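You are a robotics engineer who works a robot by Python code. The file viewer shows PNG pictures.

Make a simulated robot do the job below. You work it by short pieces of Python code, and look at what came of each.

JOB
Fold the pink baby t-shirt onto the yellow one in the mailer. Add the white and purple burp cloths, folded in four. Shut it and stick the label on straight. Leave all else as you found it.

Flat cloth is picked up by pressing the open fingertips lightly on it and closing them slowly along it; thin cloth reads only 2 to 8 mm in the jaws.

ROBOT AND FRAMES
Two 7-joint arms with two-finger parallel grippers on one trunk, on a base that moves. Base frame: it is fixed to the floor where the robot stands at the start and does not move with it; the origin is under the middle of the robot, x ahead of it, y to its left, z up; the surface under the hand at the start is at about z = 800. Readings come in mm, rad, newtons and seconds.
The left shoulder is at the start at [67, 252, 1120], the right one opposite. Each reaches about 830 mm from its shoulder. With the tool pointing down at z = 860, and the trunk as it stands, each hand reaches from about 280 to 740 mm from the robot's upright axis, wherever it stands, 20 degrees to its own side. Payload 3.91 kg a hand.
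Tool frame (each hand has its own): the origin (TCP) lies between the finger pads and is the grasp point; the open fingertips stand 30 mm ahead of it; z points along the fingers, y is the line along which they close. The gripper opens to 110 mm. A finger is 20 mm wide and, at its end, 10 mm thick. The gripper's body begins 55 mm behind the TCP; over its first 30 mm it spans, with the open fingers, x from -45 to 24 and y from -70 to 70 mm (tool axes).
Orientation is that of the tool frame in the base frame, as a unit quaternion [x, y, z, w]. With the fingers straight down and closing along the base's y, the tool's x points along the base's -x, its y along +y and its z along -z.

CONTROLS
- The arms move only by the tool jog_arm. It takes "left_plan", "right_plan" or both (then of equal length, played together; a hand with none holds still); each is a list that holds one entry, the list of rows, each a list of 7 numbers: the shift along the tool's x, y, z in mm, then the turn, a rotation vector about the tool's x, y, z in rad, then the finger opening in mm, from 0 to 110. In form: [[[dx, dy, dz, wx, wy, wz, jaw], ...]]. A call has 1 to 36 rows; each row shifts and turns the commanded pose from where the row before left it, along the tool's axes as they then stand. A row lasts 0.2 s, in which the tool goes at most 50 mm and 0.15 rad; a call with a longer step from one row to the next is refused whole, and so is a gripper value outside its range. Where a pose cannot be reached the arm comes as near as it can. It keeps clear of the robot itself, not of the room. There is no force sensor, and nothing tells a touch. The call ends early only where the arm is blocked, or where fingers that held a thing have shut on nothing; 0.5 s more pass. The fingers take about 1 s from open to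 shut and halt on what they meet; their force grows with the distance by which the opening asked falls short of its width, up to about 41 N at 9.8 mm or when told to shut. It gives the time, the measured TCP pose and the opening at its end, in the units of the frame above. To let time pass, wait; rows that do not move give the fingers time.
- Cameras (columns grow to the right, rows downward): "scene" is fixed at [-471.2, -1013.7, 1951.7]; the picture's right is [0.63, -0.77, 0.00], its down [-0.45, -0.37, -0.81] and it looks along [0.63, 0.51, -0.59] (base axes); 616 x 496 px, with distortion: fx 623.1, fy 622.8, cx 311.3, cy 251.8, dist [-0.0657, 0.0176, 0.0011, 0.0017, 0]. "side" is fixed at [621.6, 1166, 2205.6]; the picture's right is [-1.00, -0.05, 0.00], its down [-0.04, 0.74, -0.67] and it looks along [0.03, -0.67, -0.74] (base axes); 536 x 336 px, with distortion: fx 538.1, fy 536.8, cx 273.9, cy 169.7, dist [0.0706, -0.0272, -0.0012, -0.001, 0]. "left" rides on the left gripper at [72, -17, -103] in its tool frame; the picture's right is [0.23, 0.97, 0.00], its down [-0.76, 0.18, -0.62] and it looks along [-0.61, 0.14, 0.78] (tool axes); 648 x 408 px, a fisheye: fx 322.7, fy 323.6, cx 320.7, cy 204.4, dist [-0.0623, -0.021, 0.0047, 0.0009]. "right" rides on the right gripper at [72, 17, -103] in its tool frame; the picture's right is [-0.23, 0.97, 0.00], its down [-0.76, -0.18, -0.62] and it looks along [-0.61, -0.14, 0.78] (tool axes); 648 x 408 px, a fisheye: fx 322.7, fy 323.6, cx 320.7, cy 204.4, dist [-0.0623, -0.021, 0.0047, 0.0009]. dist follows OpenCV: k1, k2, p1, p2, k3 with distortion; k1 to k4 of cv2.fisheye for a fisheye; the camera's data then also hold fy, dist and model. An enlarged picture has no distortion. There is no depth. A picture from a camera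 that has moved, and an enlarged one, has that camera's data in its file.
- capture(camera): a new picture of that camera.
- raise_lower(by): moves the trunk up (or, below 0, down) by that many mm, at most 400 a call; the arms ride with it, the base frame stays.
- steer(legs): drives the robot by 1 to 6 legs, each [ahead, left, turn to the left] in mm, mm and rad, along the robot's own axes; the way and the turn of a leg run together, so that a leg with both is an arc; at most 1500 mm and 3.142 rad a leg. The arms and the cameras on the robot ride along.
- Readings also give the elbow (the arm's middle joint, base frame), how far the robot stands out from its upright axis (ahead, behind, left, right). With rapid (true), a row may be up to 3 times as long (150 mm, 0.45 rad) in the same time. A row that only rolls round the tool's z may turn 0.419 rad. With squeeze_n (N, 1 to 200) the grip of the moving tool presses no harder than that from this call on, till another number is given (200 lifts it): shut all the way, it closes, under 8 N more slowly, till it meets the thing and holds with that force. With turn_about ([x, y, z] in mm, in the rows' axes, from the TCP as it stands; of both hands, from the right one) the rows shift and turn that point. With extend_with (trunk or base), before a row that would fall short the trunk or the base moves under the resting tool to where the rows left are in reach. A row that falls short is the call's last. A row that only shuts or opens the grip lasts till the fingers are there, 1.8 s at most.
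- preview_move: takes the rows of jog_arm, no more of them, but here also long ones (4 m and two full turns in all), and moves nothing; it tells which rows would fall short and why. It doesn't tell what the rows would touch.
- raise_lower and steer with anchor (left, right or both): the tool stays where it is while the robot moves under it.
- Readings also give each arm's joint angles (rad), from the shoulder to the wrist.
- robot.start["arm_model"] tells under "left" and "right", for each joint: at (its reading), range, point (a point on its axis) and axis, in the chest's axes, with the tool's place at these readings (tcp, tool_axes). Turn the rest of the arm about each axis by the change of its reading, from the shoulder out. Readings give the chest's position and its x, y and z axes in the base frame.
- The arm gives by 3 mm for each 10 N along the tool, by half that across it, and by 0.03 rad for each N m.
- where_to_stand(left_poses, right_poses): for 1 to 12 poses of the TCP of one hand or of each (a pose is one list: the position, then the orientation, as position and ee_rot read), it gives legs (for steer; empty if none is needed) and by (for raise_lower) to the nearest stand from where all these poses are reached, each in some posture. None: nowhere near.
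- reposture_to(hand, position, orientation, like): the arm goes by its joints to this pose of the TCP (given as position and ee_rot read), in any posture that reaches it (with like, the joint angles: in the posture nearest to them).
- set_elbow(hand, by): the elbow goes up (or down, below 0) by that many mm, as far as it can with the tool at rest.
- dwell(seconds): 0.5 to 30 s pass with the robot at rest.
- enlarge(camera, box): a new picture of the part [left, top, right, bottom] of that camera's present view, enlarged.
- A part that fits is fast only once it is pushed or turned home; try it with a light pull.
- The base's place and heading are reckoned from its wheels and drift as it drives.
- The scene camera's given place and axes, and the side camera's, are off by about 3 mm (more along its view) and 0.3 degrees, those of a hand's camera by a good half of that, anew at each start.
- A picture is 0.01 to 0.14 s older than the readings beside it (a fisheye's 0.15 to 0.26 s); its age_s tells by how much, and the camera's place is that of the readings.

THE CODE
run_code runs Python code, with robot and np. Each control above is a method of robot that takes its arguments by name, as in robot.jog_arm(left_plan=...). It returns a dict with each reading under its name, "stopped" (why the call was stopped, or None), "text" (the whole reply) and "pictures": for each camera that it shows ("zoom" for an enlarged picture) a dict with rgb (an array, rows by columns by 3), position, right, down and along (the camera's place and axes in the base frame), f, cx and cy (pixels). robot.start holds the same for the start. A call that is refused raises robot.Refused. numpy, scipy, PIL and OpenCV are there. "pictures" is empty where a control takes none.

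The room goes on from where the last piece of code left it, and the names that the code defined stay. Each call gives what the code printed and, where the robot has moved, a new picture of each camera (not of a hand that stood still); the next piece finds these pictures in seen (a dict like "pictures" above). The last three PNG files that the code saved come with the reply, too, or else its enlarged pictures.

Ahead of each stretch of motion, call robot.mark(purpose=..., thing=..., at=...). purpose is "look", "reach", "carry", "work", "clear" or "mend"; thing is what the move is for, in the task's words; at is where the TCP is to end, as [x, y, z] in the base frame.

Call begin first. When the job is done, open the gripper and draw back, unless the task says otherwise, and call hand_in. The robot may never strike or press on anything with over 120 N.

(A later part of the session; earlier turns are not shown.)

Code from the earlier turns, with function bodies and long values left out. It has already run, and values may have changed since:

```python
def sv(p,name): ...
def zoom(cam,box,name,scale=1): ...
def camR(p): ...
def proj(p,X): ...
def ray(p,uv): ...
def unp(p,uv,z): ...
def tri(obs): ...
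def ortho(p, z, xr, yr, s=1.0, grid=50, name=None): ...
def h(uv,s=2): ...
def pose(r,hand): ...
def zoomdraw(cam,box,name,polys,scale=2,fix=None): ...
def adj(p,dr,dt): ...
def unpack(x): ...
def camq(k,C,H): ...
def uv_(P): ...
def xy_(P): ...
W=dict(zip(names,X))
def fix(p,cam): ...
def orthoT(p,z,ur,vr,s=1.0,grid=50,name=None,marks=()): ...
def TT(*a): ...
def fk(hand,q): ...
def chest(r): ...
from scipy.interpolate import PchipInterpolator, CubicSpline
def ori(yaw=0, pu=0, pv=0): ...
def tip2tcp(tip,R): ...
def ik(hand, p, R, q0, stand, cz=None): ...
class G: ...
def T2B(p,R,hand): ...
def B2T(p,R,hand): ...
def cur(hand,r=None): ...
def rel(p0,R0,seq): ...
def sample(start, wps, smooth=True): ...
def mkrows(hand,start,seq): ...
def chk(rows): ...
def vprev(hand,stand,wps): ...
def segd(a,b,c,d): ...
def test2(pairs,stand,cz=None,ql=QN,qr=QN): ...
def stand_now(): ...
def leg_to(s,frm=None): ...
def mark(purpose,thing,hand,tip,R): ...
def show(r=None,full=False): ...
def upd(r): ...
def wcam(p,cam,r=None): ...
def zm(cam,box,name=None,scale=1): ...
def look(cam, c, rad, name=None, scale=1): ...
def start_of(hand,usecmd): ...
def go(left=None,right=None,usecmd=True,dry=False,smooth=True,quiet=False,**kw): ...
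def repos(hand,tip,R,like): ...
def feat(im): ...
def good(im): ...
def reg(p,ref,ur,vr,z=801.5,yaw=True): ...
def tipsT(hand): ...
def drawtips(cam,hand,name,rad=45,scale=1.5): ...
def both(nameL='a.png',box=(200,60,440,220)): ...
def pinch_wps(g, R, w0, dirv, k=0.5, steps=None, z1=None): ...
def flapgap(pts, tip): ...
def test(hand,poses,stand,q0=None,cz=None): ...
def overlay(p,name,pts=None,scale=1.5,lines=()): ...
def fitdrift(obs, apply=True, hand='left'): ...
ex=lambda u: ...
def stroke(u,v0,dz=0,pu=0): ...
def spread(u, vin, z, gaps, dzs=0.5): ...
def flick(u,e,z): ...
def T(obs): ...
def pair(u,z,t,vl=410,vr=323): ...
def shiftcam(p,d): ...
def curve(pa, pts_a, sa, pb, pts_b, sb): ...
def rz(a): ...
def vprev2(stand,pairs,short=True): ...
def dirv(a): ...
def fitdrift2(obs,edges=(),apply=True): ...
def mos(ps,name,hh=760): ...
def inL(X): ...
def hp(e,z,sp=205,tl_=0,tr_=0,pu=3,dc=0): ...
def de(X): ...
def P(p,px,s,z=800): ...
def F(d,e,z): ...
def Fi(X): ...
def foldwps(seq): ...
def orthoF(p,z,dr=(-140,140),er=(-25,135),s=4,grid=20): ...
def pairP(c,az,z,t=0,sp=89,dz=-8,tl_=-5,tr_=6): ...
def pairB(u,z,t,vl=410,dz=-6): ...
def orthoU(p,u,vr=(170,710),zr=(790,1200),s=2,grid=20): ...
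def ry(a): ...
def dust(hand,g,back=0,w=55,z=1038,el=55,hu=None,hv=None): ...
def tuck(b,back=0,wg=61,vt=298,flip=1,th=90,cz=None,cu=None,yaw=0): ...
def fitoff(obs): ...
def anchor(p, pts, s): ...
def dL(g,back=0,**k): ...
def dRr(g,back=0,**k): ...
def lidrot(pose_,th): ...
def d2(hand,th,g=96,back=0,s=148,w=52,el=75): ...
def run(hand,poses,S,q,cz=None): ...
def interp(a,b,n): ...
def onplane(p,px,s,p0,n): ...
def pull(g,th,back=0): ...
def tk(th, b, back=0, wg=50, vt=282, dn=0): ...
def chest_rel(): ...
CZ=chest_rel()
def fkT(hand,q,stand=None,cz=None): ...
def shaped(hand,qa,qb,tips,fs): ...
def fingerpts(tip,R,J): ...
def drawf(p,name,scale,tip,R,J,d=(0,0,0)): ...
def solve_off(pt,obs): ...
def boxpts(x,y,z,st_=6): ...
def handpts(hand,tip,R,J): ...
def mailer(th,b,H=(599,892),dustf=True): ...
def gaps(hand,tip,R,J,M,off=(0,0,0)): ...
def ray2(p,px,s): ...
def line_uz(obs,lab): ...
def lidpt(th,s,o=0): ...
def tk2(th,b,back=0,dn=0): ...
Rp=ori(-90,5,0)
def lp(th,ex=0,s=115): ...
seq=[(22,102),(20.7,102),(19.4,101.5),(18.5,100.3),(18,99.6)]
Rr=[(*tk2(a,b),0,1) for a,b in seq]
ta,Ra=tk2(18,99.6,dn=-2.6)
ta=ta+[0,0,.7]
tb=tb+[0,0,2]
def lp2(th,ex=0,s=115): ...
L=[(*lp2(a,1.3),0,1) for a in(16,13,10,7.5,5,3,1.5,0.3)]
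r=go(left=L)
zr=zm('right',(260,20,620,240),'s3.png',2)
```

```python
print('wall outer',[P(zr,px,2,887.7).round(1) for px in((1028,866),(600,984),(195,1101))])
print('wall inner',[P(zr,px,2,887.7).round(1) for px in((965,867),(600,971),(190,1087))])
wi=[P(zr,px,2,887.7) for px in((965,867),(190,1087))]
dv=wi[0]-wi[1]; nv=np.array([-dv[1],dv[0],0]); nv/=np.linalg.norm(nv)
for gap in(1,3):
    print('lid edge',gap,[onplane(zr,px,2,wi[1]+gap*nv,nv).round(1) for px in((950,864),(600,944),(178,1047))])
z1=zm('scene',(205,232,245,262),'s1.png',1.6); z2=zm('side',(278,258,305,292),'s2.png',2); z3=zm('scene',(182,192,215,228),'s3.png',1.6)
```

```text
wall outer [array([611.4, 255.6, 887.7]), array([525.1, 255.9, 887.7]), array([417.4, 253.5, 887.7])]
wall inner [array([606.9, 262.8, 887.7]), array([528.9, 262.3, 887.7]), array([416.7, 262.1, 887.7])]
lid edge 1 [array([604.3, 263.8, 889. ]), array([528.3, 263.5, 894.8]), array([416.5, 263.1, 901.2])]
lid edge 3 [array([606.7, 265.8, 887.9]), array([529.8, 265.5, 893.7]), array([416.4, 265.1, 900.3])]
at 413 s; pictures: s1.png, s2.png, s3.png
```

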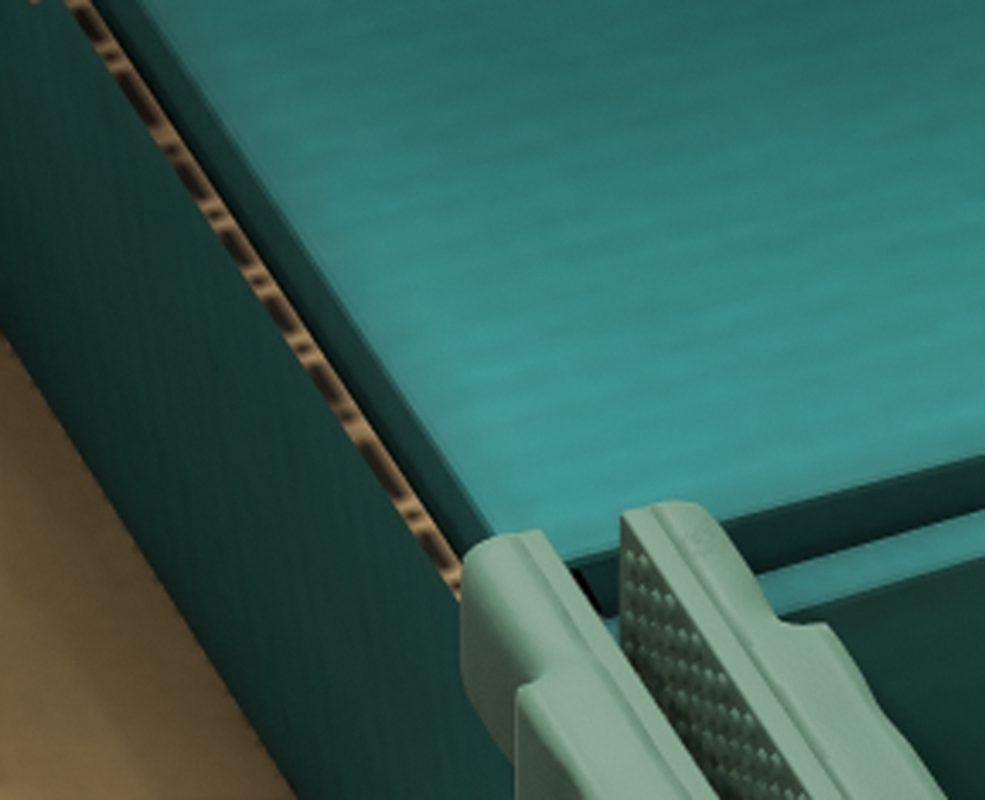

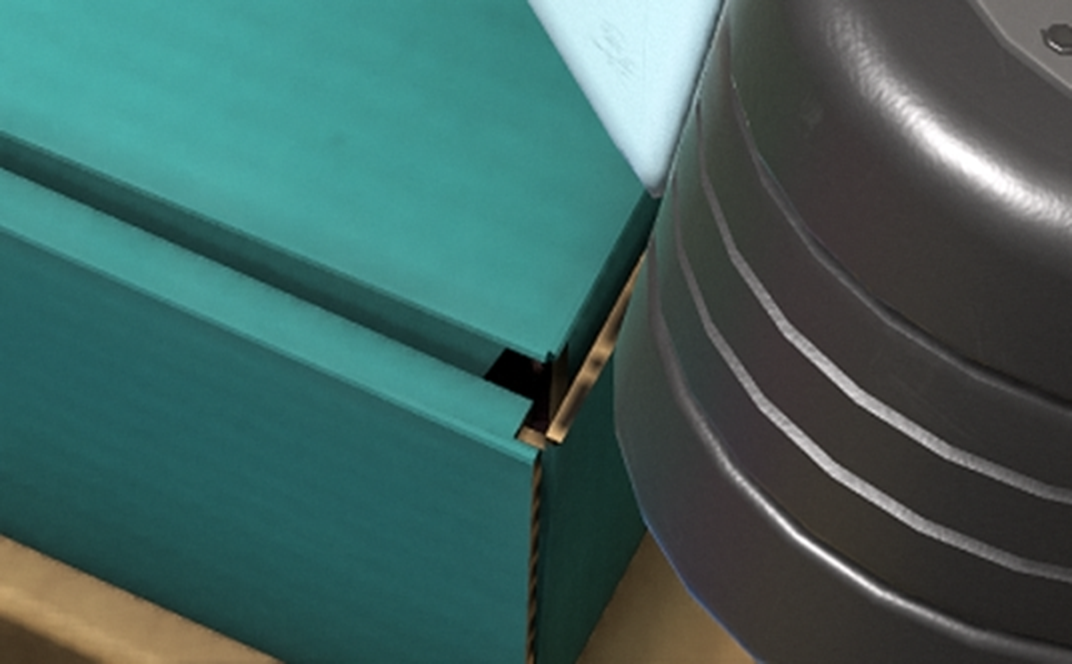

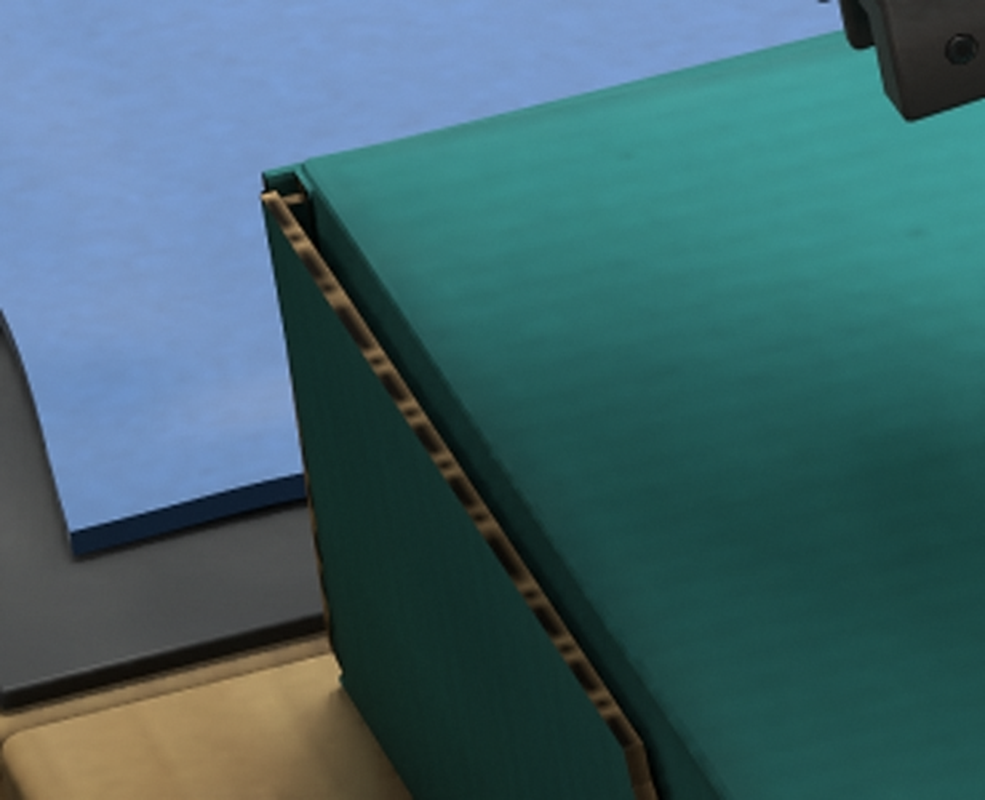

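```python
tp=np.array([503.3,470,882.6])
mark('work','lid of the mailer','left',tp,Rp)
r=go(left=[(tp,Rp,0,4)])
zr=zm('right',(260,60,620,240),'s3.png',1.8)
z2=zm('side',(278,258,305,292),'s2.png',1.6); sB=zm('scene',(175,160,305,290),'s1.png',2.0)
```

```text
left tip [503.  470.2 885. ] z [ 0.085  0.    -0.996] y [0.996 0.001 0.085] jaw 0.0 q [ 2.18  0.16 -1.85  1.17  1.71 -1.34 -0.6 ]
right tip [399.8 246.6 904.3] z [ 0.     1.    -0.004] y [ 0.996 -0.001 -0.091] jaw 7.9 q [ 0.9   0.65 -0.33  1.5  -0.88  1.35 -1.33]
t 414.5 stand [-107.   417.6    0.6] chest [132.2, 405.5, 1131.0]
left meas-cmd [-0.2  0.1  2.4] [0.    0.002 0.002]
at 415 s; pictures: scene, left, side, s3.png, s2.png, s1.png
```

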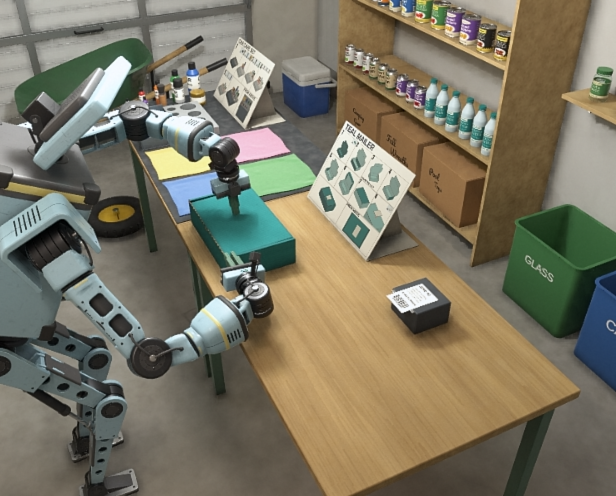

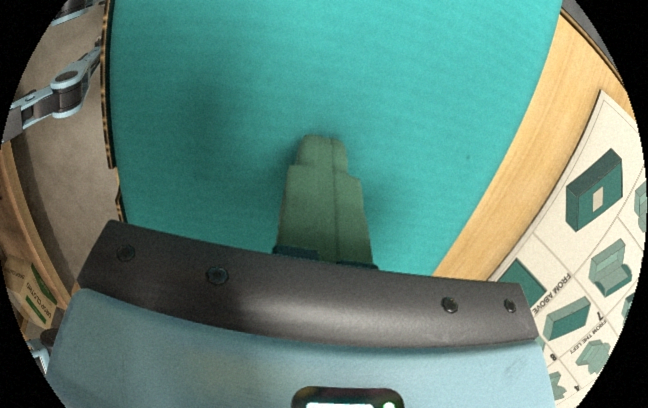

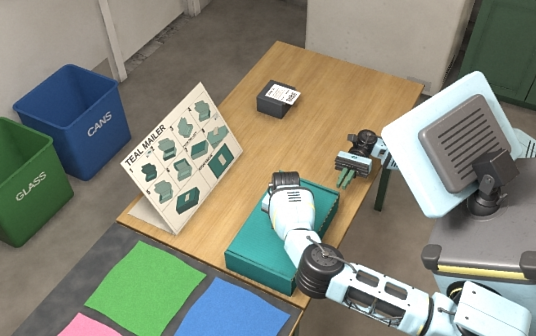

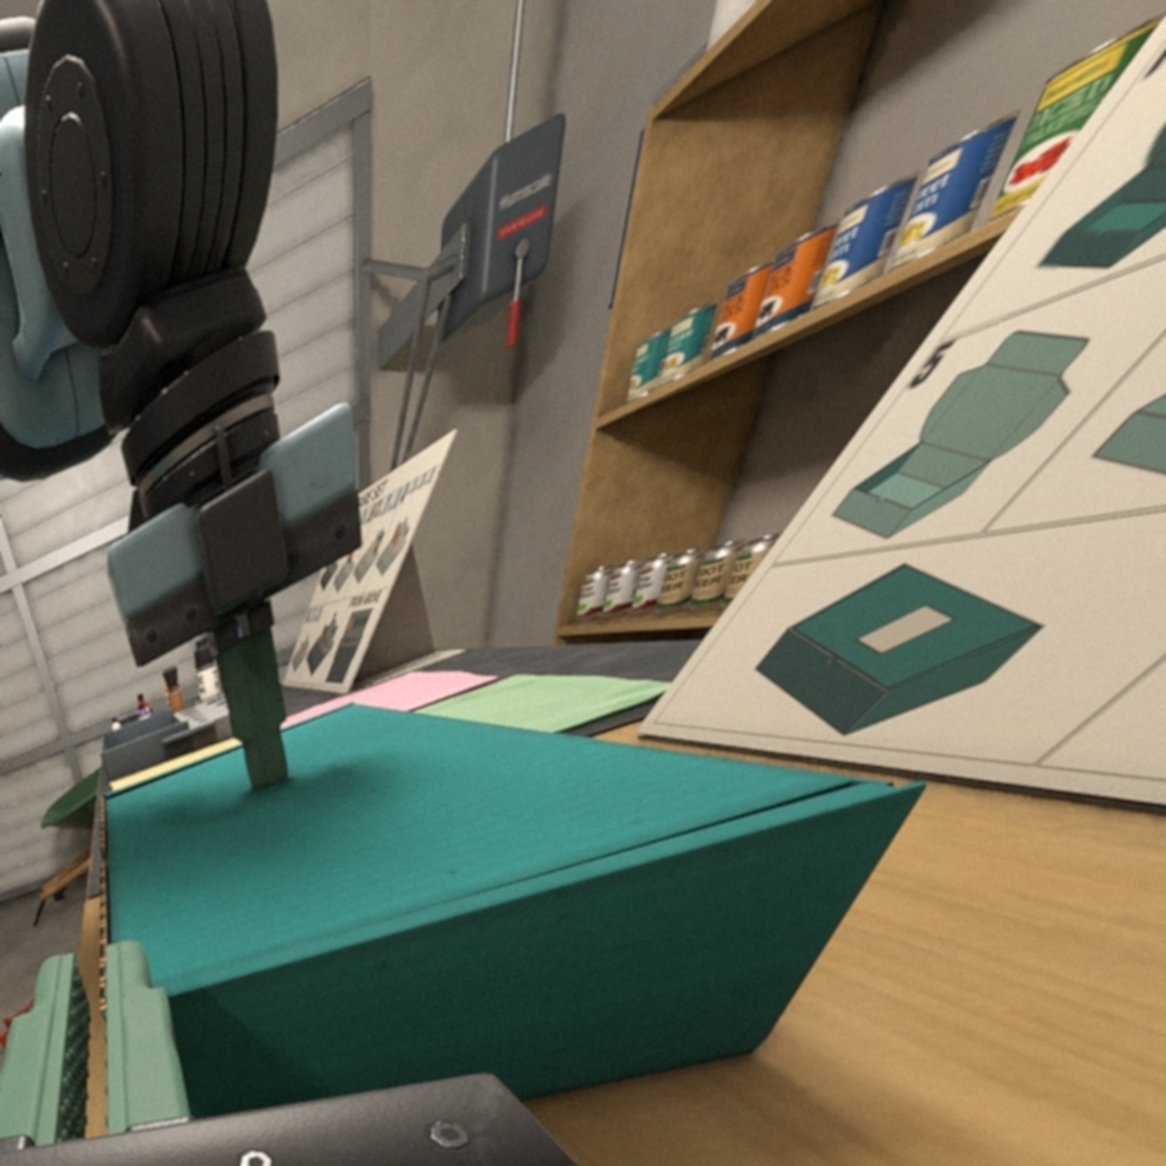

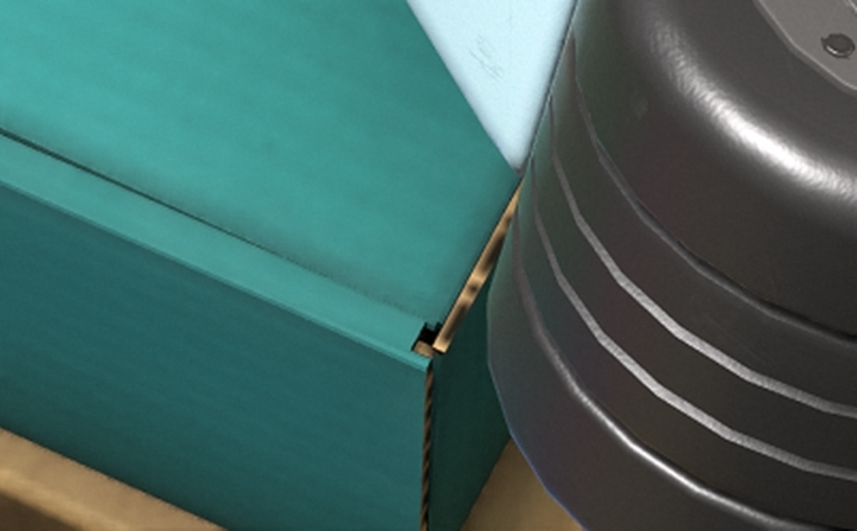

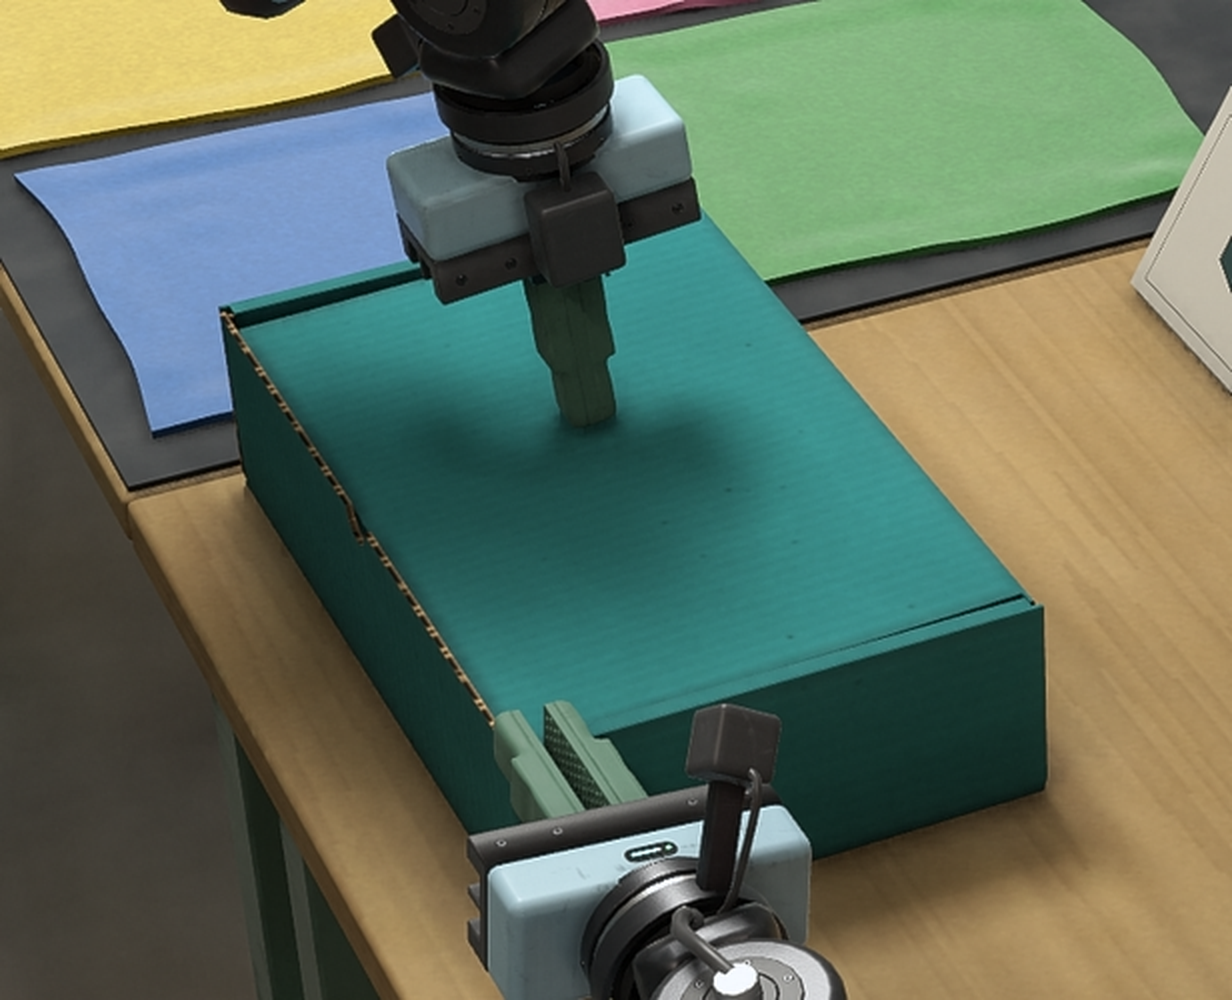

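```python
for k in('lab_fl','lab_fr','lab_nl','lab_nr'): print(k,uv_(W[k]).round(1))
la=zm('scene',(380,268,460,340),'s1.png',2); lb=zm('side',(250,72,308,122),'s2.png',2.4)
```

```text
lab_fl [843.7 -60.6 873.9]
lab_fr [ 844.3 -136.5  874.5]
lab_nl [729.8 -60.8 873.1]
lab_nr [ 730.2 -137.3  873.6]
at 415 s; pictures: s1.png, s2.png
```

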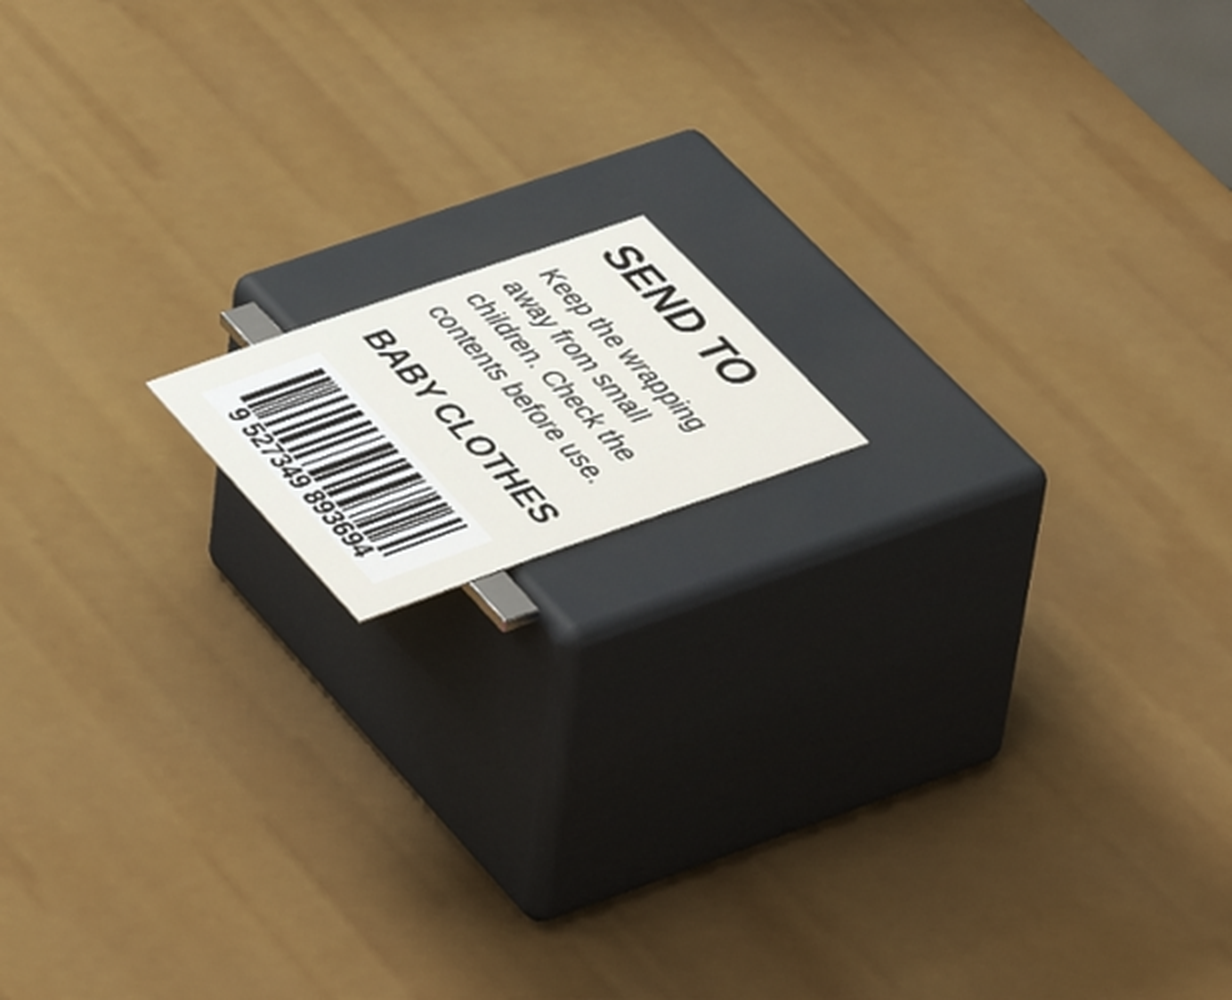

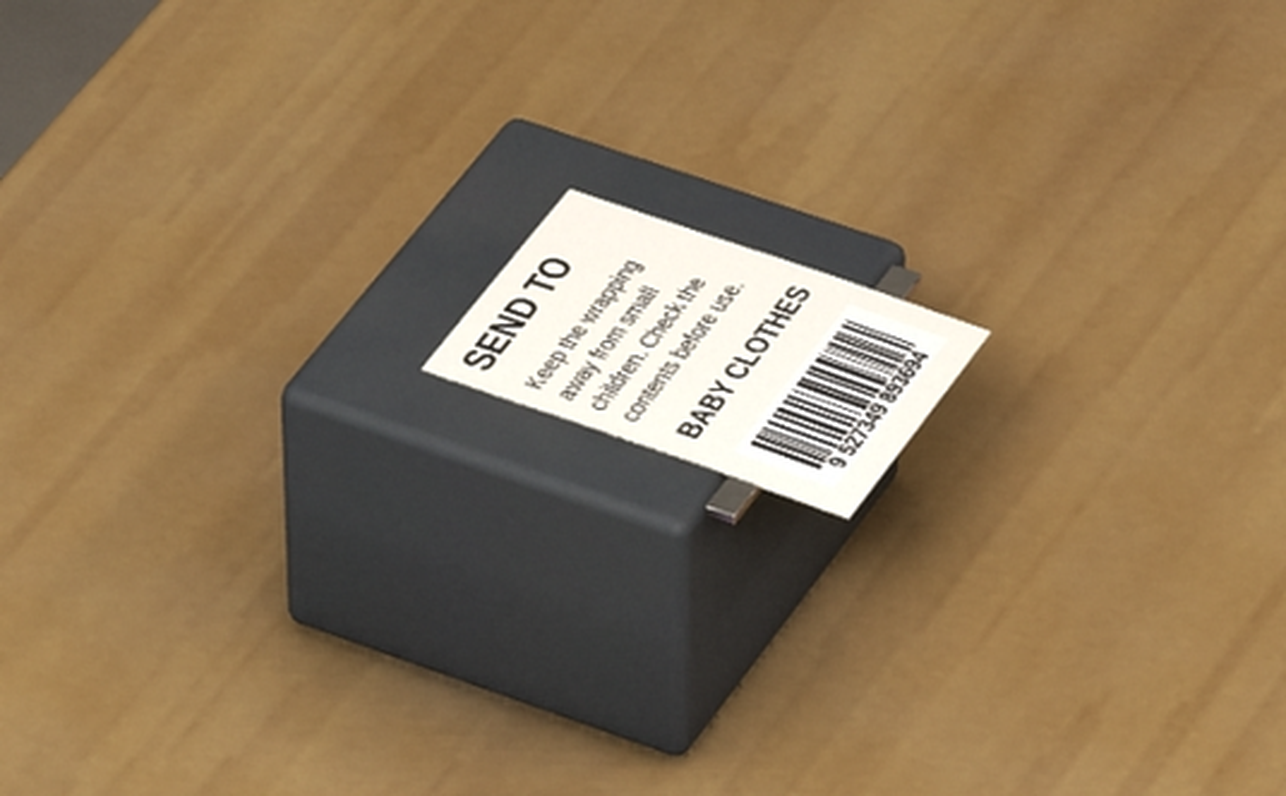

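```python
LB={}
for n,a,b in [('fl',(643,215),(421,371)),('fr',(868,443),(569,188)),('nl',(146,383),(850,520)),('nr',(359,623),(991,331)),('barL',(221,318),(735,516)),('barR',(503,624),(920,272)),('dfl',(694,130),(284,392)),('dfr',(1043,472),(513,120))]:
    X,res=tri([(la,h(a,2)),(lb,h(b,2.4))]); LB[n]=uv_(X); print(n,LB[n].round(1),res)
def lev(yaw=0,pitch=10,up=1,lyaw=0):
    # fingers along +u turned by yaw in the label's plane; closing axis vertical; label plane pitched nose down
    z=np.array([1.,0,0]); y=np.array([0,0,1.])*up; R=np.c_[np.cross(y,z),y,z]
    return rz(lyaw)@ry(pitch)@rz(yaw)@R
print(lev().round(2))
qr=np.array(G.last['right_joint angles']); ql=np.array(G.last['left_joint angles'])
for S in [(-107,418,0.6),(-80,250,0.6),(-60,300,0.6),(-60,330,-10)]:
  for yaw in(0,30):
    for up in(-1,):
        print(S,yaw,up)
        q=qr
        for nm,tip,p in(('mid',(560,0,930),8),('pick',(748,-99,874),5),('mid',(560,200,960),10),('place',(463,443,912),10)):
            q=run('right',[(nm,(np.array(tip,float),lev(yaw,p,up)))],S,q,CZ)
```

```text
fl [843.9 -60.3 873.9] [0.2 0.2]
fr [ 844.  -136.7  874.2] [0.3 0.3]
nl [729.6 -60.7 873.3] [0.2 0.2]
nr [ 729.7 -137.2  873.5] [0.3 0.3]
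barL [753.8 -49.7 872.7] [0.3 0.3]
barR [ 754.2 -148.8  873.3] [0.7 0.7]
dfl [869.9 -40.2 871.9] [0. 0.]
dfr [ 870.2 -156.4  871.9] [0.1 0.1]
[[ 0.    0.17  0.98]
 [ 1.    0.    0.  ]
 [ 0.    0.98 -0.17]]
(-107, 418, 0.6) 0 -1
   r mid [560.   0. 930.] [ 0.74  0.88 -0.26  1.79  0.1  -0.48 -0.75] err 0 0.00 elb [ 48. -83. 920.] wr [342.  -0. 961.]
   r pick [748. -99. 874.] [ 1.6   0.47 -0.69  0.19 -0.24  0.35 -0.54] err 22 0.04 elb [ 247.   37. 1010.] wr [511. -84. 905.]
   r mid [560. 200. 960.] [ 1.09  0.64 -0.72  1.97 -0.19 -1.02 -0.56] err 0 0.00 elb [140. -13. 907.] wr [343. 200. 998.]
   r place [463. 443. 912.] [ 1.03  0.08 -1.08  1.85 -0.72 -1.38 -0.49] err 0 0.00 elb [145. 171. 845.] wr [246. 443. 950.]
(-107, 418, 0.6) 30 -1
   r mid [560.   0. 930.] [ 1.04  1.14 -0.67  1.43 -0.38  0.38  0.05] err 0 0.00 elb [  67. -125. 1003.] wr [ 371. -110.  956.]
   r pick [748. -99. 874.] [ 1.63  0.58 -0.87  0.19 -0.43  0.74 -0.22] err 65 0.23 elb [ 236.    8. 1020.] wr [ 489. -139.  924.]
   r mid [560. 200. 960.] [ 1.51  1.04 -1.26  1.83 -0.05 -0.25 -0.13] err 0 0.00 elb [ 134. -102. 1030.] wr [372.  90. 993.]
   r place [463. 443. 912.] [ 1.34  0.51 -1.33  2.   -0.34 -0.9  -0.19] err 0 0.00 elb [196.  35. 927.] wr [275. 333. 945.]
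(-80, 250, 0.6) 0 -1
   r mid [560.   0. 930.] [ 0.71  0.33 -0.23  2.03 -0.16 -0.81 -1.07] err 0 0.00 elb [  86. -101.  820.] wr [342.  -0. 961.]
   r pick [748. -99. 874.] [ 1.22  0.37 -0.36  0.95 -0.03 -0.14 -1.04] err 0 0.00 elb [ 221. -107.  909.] wr [529. -99. 893.]
   r mid [560. 200. 960.] [ 0.86 -0.11 -0.53  1.88 -0.61 -1.04 -1.02] err 0 0.00 elb [133.  53. 827.] wr [343. 200. 998.]
   r place [463. 443. 912.] [ 1.19 -0.35 -1.29  1.33 -0.76 -1.49 -0.27] err 0 0.00 elb [189. 144. 899.] wr [246. 443. 950.]
(-80, 250, 0.6) 30 -1
   r mid [560.   0. 930.] [ 0.8   0.    0.35  1.85 -2.19  1.11  0.8 ] err 0 0.00 elb [116.  -9. 815.] wr [ 371. -110.  956.]
   r pick [748. -99. 874.] [ 1.59  0.28  0.6   0.19 -1.89  0.9  -0.24] err 5 0.02 elb [ 281. -106. 1004.] wr [ 552. -205.  894.]
   r mid [560. 200. 960.] [ 1.62 -0.06  0.72  0.08 -1.9   1.17 -0.42] err 145 0.63 elb [ 300.    4. 1004.] wr [578.  28. 872.]
   r place [463. 443. 912.] [ 0.73 -0.31 -0.78  1.67 -0.5  -0.7  -1.08] err 0 0.00 elb [ 82. 123. 828.] wr [275. 333. 945.]
(-60, 300, 0.6) 0 -1
   r mid [560.   0. 930.] [ 0.63  0.53 -0.19  2.08 -0.08 -0.77 -0.96] err 0 0.00 elb [  81. -112.  840.] wr [342.  -0. 961.]
   r pick [748. -99. 874.] [ 1.19  0.52 -0.44  1.01  0.05 -0.11 -0.95] err 0 0.00 elb [ 221. -101.  915.] wr [529. -99. 893.]
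   r mid [560. 200. 960.] [ 0.85  0.1  -0.56  2.03 -0.49 -1.12 -0.95] err 0 0.00 elb [152.  34. 822.] wr [343. 200. 998.]
   r place [463. 443. 912.] [ 0.82 -0.33 -1.03  1.59 -1.06 -1.27 -0.56] err 0 0.00 elb [122. 183. 839.] wr [246. 443. 950.]
(-60, 300, 0.6) 30 -1
   r mid [560.   0. 930.] [ 0.73  0.18  0.36  1.86 -2.02  1.07  0.84] err 0 0.00 elb [113. -20. 814.] wr [ 371. -110.  956.]
   r pick [748. -99. 874.] [ 1.57  0.37  0.53  0.19 -1.8   0.97 -0.23] err 5 0.02 elb [ 291.  -82. 1004.] wr [ 552. -204.  894.]
   r mid [560. 200. 960.] [ 1.62  0.06  0.6   0.08 -1.83  1.34 -0.35] err 151 0.70 elb [ 319.   17. 1005.] wr [596.   4. 871.]
   r place [463. 443. 912.] [ 0.73 -0.12 -0.85  1.87 -0.44 -0.79 -1.01] err 0 0.00 elb [105. 114. 810.] wr [275. 333. 945.]
(-60, 330, -10) 0 -1
   r mid [560.   0. 930.] [ 0.86  0.49 -0.42  1.9  -0.   -0.69 -0.98] err 0 0.00 elb [ 68. -96. 856.] wr [342.  -0. 961.]
   r pick [748. -99. 874.] [ 1.52  0.27 -0.74  0.47 -0.04  0.16 -0.79] err 0 0.00 elb [236. -45. 975.] wr [529. -99. 893.]
   r mid [560. 200. 960.] [ 1.03  0.13 -0.77  1.9  -0.38 -1.08 -0.82] err 0 0.00 elb [145.  16. 850.] wr [343. 200. 998.]
   r place [463. 443. 912.] [ 0.92 -0.33 -1.19  1.55 -0.91 -1.28 -0.51] err 0 0.00 elb [121. 179. 851.] wr [246. 443. 950.]
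(-60, 330, -10) 30 -1
   r mid [560.   0. 930.] [ 0.88  0.3   0.03  1.65 -1.89  0.91  0.82] err 0 0.00 elb [ 91. -51. 841.] wr [ 371. -110.  956.]
   r pick [748. -99. 874.] [ 1.62  0.22  0.14  0.19 -1.55  0.81 -0.18] err 38 0.13 elb [ 249.  -56. 1013.] wr [ 516. -173.  912.]
   r mid [560. 200. 960.] [ 0.84 -0.35  0.02  1.86 -2.58  1.1   0.9 ] err 0 0.00 elb [114. 161. 840.] wr [372.  90. 993.]
   r place [463. 443. 912.] [ 0.53 -0.35 -0.6   1.78 -2.81  0.58  1.12] err 13 0.17 elb [ 20. 194. 818.] wr [291. 301. 919.]
at 415 s; pictures: none, as the robot has not moved
```

```python
for S in [(-60,330,0.6),(-50,360,0.6),(-70,300,0.6)]:
  for yaw in(0,12):
    print(S,yaw); q=qr
    for nm,tip,p in(('pre',(690,-99,884),7),('pick',(747,-99,874),7),('mid',(600,150,960),10),('place',(462,443,908),10),('out',(400,443,925),10)):
        q=run('right',[(nm,(np.array(tip,float),lev(yaw,p,-1)))],S,q,CZ)
  run('left',[('press',(np.array([545,443,888.]),Rp)),('press',(np.array([455,443,888.]),Rp))],S,ql,CZ)
```

```text
(-60, 330, 0.6) 0
   r pre [690. -99. 884.] [ 1.02  0.73 -0.46  1.33  0.04 -0.24 -0.77] err 0 0.00 elb [ 165. -130.  916.] wr [472. -99. 911.]
   r pick [747. -99. 874.] [ 1.25  0.62 -0.6   0.97  0.06 -0.09 -0.79] err 0 0.00 elb [222. -97. 938.] wr [529. -99. 901.]
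   r mid [600. 150. 960.] [ 1.    0.43 -0.6   1.98 -0.26 -1.06 -0.74] err 0 0.00 elb [182. -43. 866.] wr [383. 150. 998.]
   r place [462. 443. 908.] [ 0.92 -0.19 -1.12  1.7  -0.94 -1.39 -0.51] err 0 0.00 elb [153. 170. 836.] wr [245. 443. 946.]
   r out [400. 443. 925.] [ 0.84 -0.19 -1.22  1.85 -1.02 -1.52 -0.58] err 0 0.00 elb [126. 173. 825.] wr [183. 443. 963.]
(-60, 330, 0.6) 12
   r pre [690. -99. 884.] [ 1.2   0.9  -0.8   1.2  -0.09  0.06 -0.37] err 0 0.00 elb [ 174. -165.  967.] wr [ 476. -145.  910.]
   r pick [747. -99. 874.] [ 1.41  0.7  -0.92  0.79 -0.14  0.23 -0.35] err 0 0.00 elb [ 236. -115.  975.] wr [ 533. -145.  900.]
   r mid [600. 150. 960.] [ 1.26  0.79 -0.96  1.98 -0.09 -0.85 -0.38] err 0 0.00 elb [ 199. -136.  954.] wr [388. 104. 997.]
   r place [462. 443. 908.] [ 1.13  0.03 -1.3   1.83 -0.64 -1.38 -0.36] err 0 0.00 elb [214. 102. 862.] wr [250. 397. 945.]
   r out [400. 443. 925.] [ 1.07  0.   -1.37  1.99 -0.72 -1.54 -0.43] err 0 0.00 elb [196. 110. 849.] wr [188. 397. 962.]
   l press [545. 443. 888.] [ 2.21  0.33 -1.86  1.32  1.7  -1.32 -0.62] err 0 0.00 elb [ 323.  669. 1162.] wr [ 526.  443. 1107.]
   l press [455. 443. 888.] [ 2.26  0.47 -1.89  1.75  1.63 -1.3  -0.33] err 0 0.00 elb [ 305.  713. 1178.] wr [ 436.  443. 1107.]
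(-50, 360, 0.6) 0
   r pre [690. -99. 884.] [ 1.01  0.81 -0.48  1.32  0.05 -0.19 -0.7 ] err 0 0.00 elb [ 164. -119.  929.] wr [472. -99. 911.]
   r pick [747. -99. 874.] [ 1.26  0.69 -0.66  0.96  0.06 -0.04 -0.71] err 0 0.00 elb [224. -86. 948.] wr [529. -99. 901.]
   r mid [600. 150. 960.] [ 1.    0.57 -0.63  2.03 -0.21 -1.05 -0.65] err 0 0.00 elb [182. -54. 883.] wr [383. 150. 998.]
   r place [462. 443. 908.] [ 0.91 -0.09 -1.15  1.82 -0.9  -1.44 -0.52] err 0 0.00 elb [164. 169. 829.] wr [245. 443. 946.]
   r out [400. 443. 925.] [ 0.84 -0.1  -1.24  1.97 -1.   -1.56 -0.59] err 0 0.00 elb [139. 174. 819.] wr [183. 443. 963.]
(-50, 360, 0.6) 12
   r pre [690. -99. 884.] [ 1.17  0.93 -0.77  1.17 -0.18  0.13 -0.27] err 0 0.00 elb [ 174. -143.  971.] wr [ 476. -145.  910.]
   r pick [747. -99. 874.] [ 1.39  0.73 -0.86  0.76 -0.24  0.3  -0.27] err 0 0.00 elb [239. -93. 976.] wr [ 533. -145.  900.]
   r mid [600. 150. 960.] [ 1.24  0.89 -0.96  2.02 -0.08 -0.8  -0.33] err 0 0.00 elb [ 190. -131.  968.] wr [388. 104. 997.]
   r place [462. 443. 908.] [ 1.1   0.11 -1.29  1.95 -0.64 -1.39 -0.38] err 0 0.00 elb [217. 104. 855.] wr [250. 397. 945.]
   r out [400. 443. 925.] [ 1.04  0.09 -1.37  2.1  -0.73 -1.55 -0.45] err 0 0.00 elb [199. 113. 842.] wr [188. 397. 962.]
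   l press [545. 443. 888.] [ 2.21  0.27 -1.86  1.32  1.7  -1.32 -0.56] err 0 0.00 elb [ 337.  680. 1163.] wr [ 526.  443. 1107.]
   l press [455. 443. 888.] [ 2.26  0.4  -1.88  1.75  1.64 -1.29 -0.26] err 0 0.00 elb [ 323.  721. 1179.] wr [ 436.  443. 1107.]
(-70, 300, 0.6) 0
   r pre [690. -99. 884.] [ 1.03  0.65 -0.43  1.33  0.02 -0.29 -0.83] err 0 0.00 elb [ 166. -138.  904.] wr [472. -99. 911.]
   r pick [747. -99. 874.] [ 1.25  0.54 -0.54  0.97  0.03 -0.13 -0.85] err 0 0.00 elb [ 222. -105.  930.] wr [529. -99. 901.]
   r mid [600. 150. 960.] [ 1.    0.3  -0.57  1.92 -0.32 -1.05 -0.82] err 0 0.00 elb [178. -30. 854.] wr [383. 150. 998.]
   r place [462. 443. 908.] [ 0.93 -0.28 -1.1   1.56 -0.98 -1.34 -0.49] err 0 0.00 elb [141. 170. 847.] wr [245. 443. 946.]
   r out [400. 443. 925.] [ 0.84 -0.28 -1.2   1.72 -1.05 -1.47 -0.56] err 0 0.00 elb [114. 171. 835.] wr [183. 443. 963.]
(-70, 300, 0.6) 12
   r pre [690. -99. 884.] [ 1.03  0.26  0.28  1.22 -2.05  0.66  0.61] err 0 0.00 elb [190. -41. 865.] wr [ 476. -145.  910.]
   r pick [747. -99. 874.] [ 1.27  0.24  0.3   0.81 -1.9   0.6   0.29] err 0 0.00 elb [246. -35. 916.] wr [ 533. -145.  900.]
   r mid [600. 150. 960.] [ 0.83 -0.35  0.18  1.92 -2.81  0.91  0.97] err 6 0.09 elb [130. 161. 837.] wr [390.  86. 984.]
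   r place [462. 443. 908.] [ 0.41 -0.35 -0.5   1.75 -2.81  0.21  0.96] err 36 0.43 elb [ -0. 178. 815.] wr [273. 311. 869.]
   r out [400. 443. 925.] [ 0.18 -0.35 -0.6   1.92 -2.81  0.14  0.83] err 41 0.44 elb [-71. 179. 824.] wr [202. 314. 874.]
   l press [545. 443. 888.] [ 2.2   0.38 -1.87  1.3   1.7  -1.32 -0.69] err 0 0.00 elb [ 308.  655. 1161.] wr [ 526.  443. 1107.]
   l press [455. 443. 888.] [ 2.26  0.54 -1.89  1.74  1.63 -1.3  -0.4 ] err 0 0.00 elb [ 286.  704. 1176.] wr [ 436.  443. 1107.]
at 415 s; pictures: none, as the robot has not moved
```

```python
S2=stand_now(); CZ=chest_rel()
t0,R0=start_of('right',True)[:2]; t3=np.array([575,12,915.]); R3=lev(0,7,-1)
qa=qr.copy(); qb,e_,er,_=ik('right',tip2tcp(t3,R3),R3,np.array([0.85,0.85,-0.35,1.8,0,-0.5,-0.75]),S2,CZ); print(qb.round(2),e_)
n=17
for f in np.linspace(0,1,6): print(fkT('right',qa+(qb-qa)*f)[0].round())
tips=PchipInterpolator([0,3,9,n],np.array([t0,[432,228,922.],[510,150,935.],t3]))(np.arange(1,n+1))
sh=shaped('right',qa,qb,tips,np.arange(1,n+1)/n)
Rr=[(tip,R,8+20*i/n,1) for i,(tip,(q,R)) in enumerate(zip(tips,sh))][:-1]+[(t3,R3,28,1)]
HB=np.array([608.5,0,889.]); Mx=np.vstack([boxpts((391,614),(265,622),(799,892))])
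for (tip,R,j,_),(q,_) in zip(Rr,sh): print(tip.round(),q.round(2),gaps('right',tip,R,j,Mx,(0,7,2)),'low',min(v[:,2].min() for v in handpts('right',tip,R,j).values()).round())
L=[(np.array([503.3,470,900.]),Rp,0,3),(np.array([503,520,965.]),Rp,0,6),(np.array([503,610,985.]),Rp,0,8)]
r=go(left=L,right=Rr,dry=True)
S3=(-55,310,0.6)
vprev('right',S3,[(np.array(t,float),lev(0,p,-1)) for t,p in(((630,-96,915),7),((747,-99,874),7),((700,-90,920),7),((600,150,960),10),((462,443,930),10),((462,443,906),11),((390,443,925),10))]);
```

```text
[ 0.8   0.82 -0.31  1.73  0.01 -0.45 -0.71] 0.00042374647804891666
[399. 247. 904.]
[460. 228. 950.]
[514. 184. 980.]
[556. 126. 984.]
[578.  65. 961.]
[575.  12. 915.]
[410. 242. 911.] [ 0.87  0.67 -0.33  1.53 -0.83  1.24 -1.3 ] {'fing': 18, 'body': 97, 'cam': 160, 'wrist': 137} low 842.0
[421. 236. 917.] [ 0.84  0.7  -0.33  1.55 -0.78  1.13 -1.26] {'fing': 27, 'body': 98, 'cam': 168, 'wrist': 138} low 842.0
[432. 228. 922.] [ 0.81  0.72 -0.33  1.58 -0.73  1.03 -1.22] {'fing': 36, 'body': 98, 'cam': 174, 'wrist': 138} low 842.0
[444. 219. 925.] [ 0.78  0.73 -0.33  1.6  -0.68  0.92 -1.19] {'fing': 45, 'body': 98, 'cam': 182, 'wrist': 139} low 839.0
[458. 207. 928.] [ 0.76  0.75 -0.33  1.62 -0.62  0.82 -1.15] {'fing': 55, 'body': 97, 'cam': 191, 'wrist': 140} low 836.0
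[472. 194. 931.] [ 0.75  0.76 -0.33  1.63 -0.57  0.71 -1.11] {'fing': 67, 'body': 98, 'cam': 200, 'wrist': 142} low 834.0
[486. 180. 933.] [ 0.73  0.78 -0.32  1.65 -0.52  0.61 -1.08] {'fing': 80, 'body': 101, 'cam': 210, 'wrist': 144} low 832.0
[499. 165. 935.] [ 0.72  0.79 -0.32  1.66 -0.47  0.5  -1.04] {'fing': 93, 'body': 106, 'cam': 219, 'wrist': 147} low 831.0
[510. 150. 935.] [ 0.71  0.8  -0.32  1.68 -0.41  0.39 -1.  ] {'fing': 107, 'body': 115, 'cam': 228, 'wrist': 149} low 831.0
[520. 135. 935.] [ 0.71  0.8  -0.32  1.7  -0.36  0.29 -0.96] {'fing': 121, 'body': 121, 'cam': 237, 'wrist': 153} low 831.0
[530. 119. 934.] [ 0.7   0.81 -0.32  1.72 -0.31  0.18 -0.93] {'fing': 135, 'body': 127, 'cam': 245, 'wrist': 157} low 833.0
[539. 103. 932.] [ 0.71  0.82 -0.32  1.73 -0.26  0.08 -0.89] {'fing': 150, 'body': 134, 'cam': 254, 'wrist': 162} low 835.0
[547.  86. 930.] [ 0.71  0.82 -0.32  1.74 -0.2  -0.03 -0.85] {'fing': 166, 'body': 143, 'cam': 263, 'wrist': 168} low 839.0
[555.  68. 927.] [ 0.73  0.82 -0.32  1.74 -0.15 -0.13 -0.82] {'fing': 183, 'body': 153, 'cam': 272, 'wrist': 175} low 843.0
[563.  50. 924.] [ 0.74  0.83 -0.31  1.74 -0.1  -0.24 -0.78] {'fing': 201, 'body': 163, 'cam': 282, 'wrist': 183} low 848.0
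[569.  31. 920.] [ 0.77  0.83 -0.31  1.74 -0.05 -0.35 -0.74] {'fing': 218, 'body': 174, 'cam': 290, 'wrist': 191} low 852.0
[575.  12. 915.] [ 0.8   0.82 -0.31  1.73  0.01 -0.45 -0.71] {'fing': 236, 'body': 184, 'cam': 298, 'wrist': 201} low 856.0
left 17 rows, max step (np.float64(16.7), np.float64(0.0))
right 17 rows, max step (np.float64(18.3), np.float64(0.132))
every row is in reach
every row is in reach
at 415 s; pictures: scene, side
```

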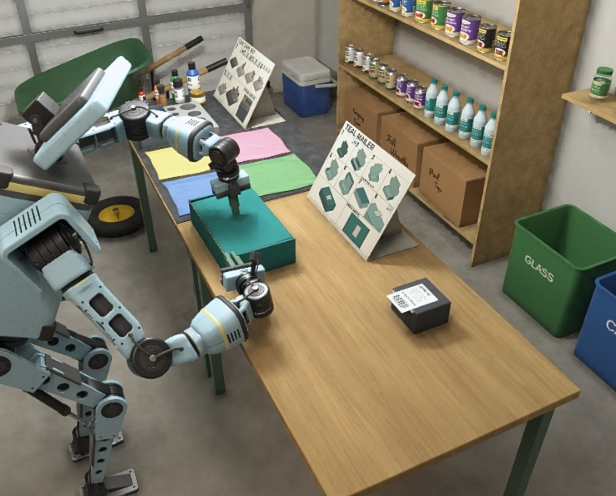

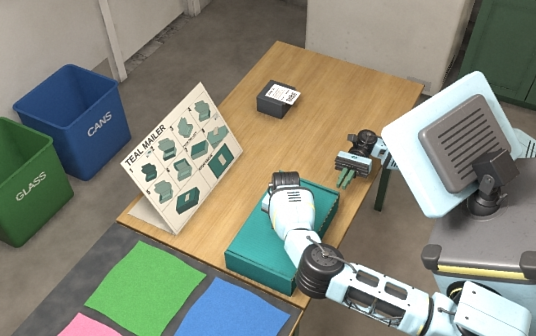

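```python
t3=np.array([575,12,925.])
qb,*_=ik('right',tip2tcp(t3,R3),R3,qb,S2,CZ)
tips=PchipInterpolator([0,3,9,n],np.array([t0,[432,228,932.],[510,150,958.],t3]))(np.arange(1,n+1))
sh=shaped('right',qa,qb,tips,np.arange(1,n+1)/n)
Rr=[(tip,R,8+20*i/n,1) for i,(tip,(q,R)) in enumerate(zip(tips,sh))][:-1]+[(t3,R3,28,1)]
r=go(left=L,right=Rr,dry=True)
if 'every row' in r['text']:
    mark('reach','label','right',t3,R3)
    r=go(left=L,right=Rr)
    sB=zm('scene',(175,160,305,290),'s1.png',2.0); sA=zm('side',(215,160,350,300),'s2.png',2.6)
    pr=wcam(robot.capture(camera='right')['pictures']['right'],'right'); mos([pr],'s3.png',816)
```

```text
left 17 rows, max step (np.float64(16.7), np.float64(0.0))
right 17 rows, max step (np.float64(19.0), np.float64(0.139))
every row is in reach
left tip [502.9 610.6 985.2] z [ 0.084  0.001 -0.996] y [0.996 0.001 0.084] jaw 0.0 q [ 2.37  0.5  -1.82  1.34  1.79 -1.48 -0.77]
right tip [575.1  11.3 925.2] z [ 0.993  0.001 -0.121] y [-0.121  0.002 -0.993] jaw 29.0 q [ 0.94  1.   -0.58  1.74 -0.19 -0.48 -0.3 ]
t 418.7 stand [-107.   417.7    0.6] chest [132.6, 405.4, 1130.6]
left meas-cmd [0.  0.6 0.2] [0.001 0.003 0.002]
right meas-cmd [ 0.1 -0.8  0.1] [ 0.002 -0.001  0.001]
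[(2.0, 1296)]
at 419 s; pictures: scene, right, left, side, s1.png, s2.png, s3.png
```

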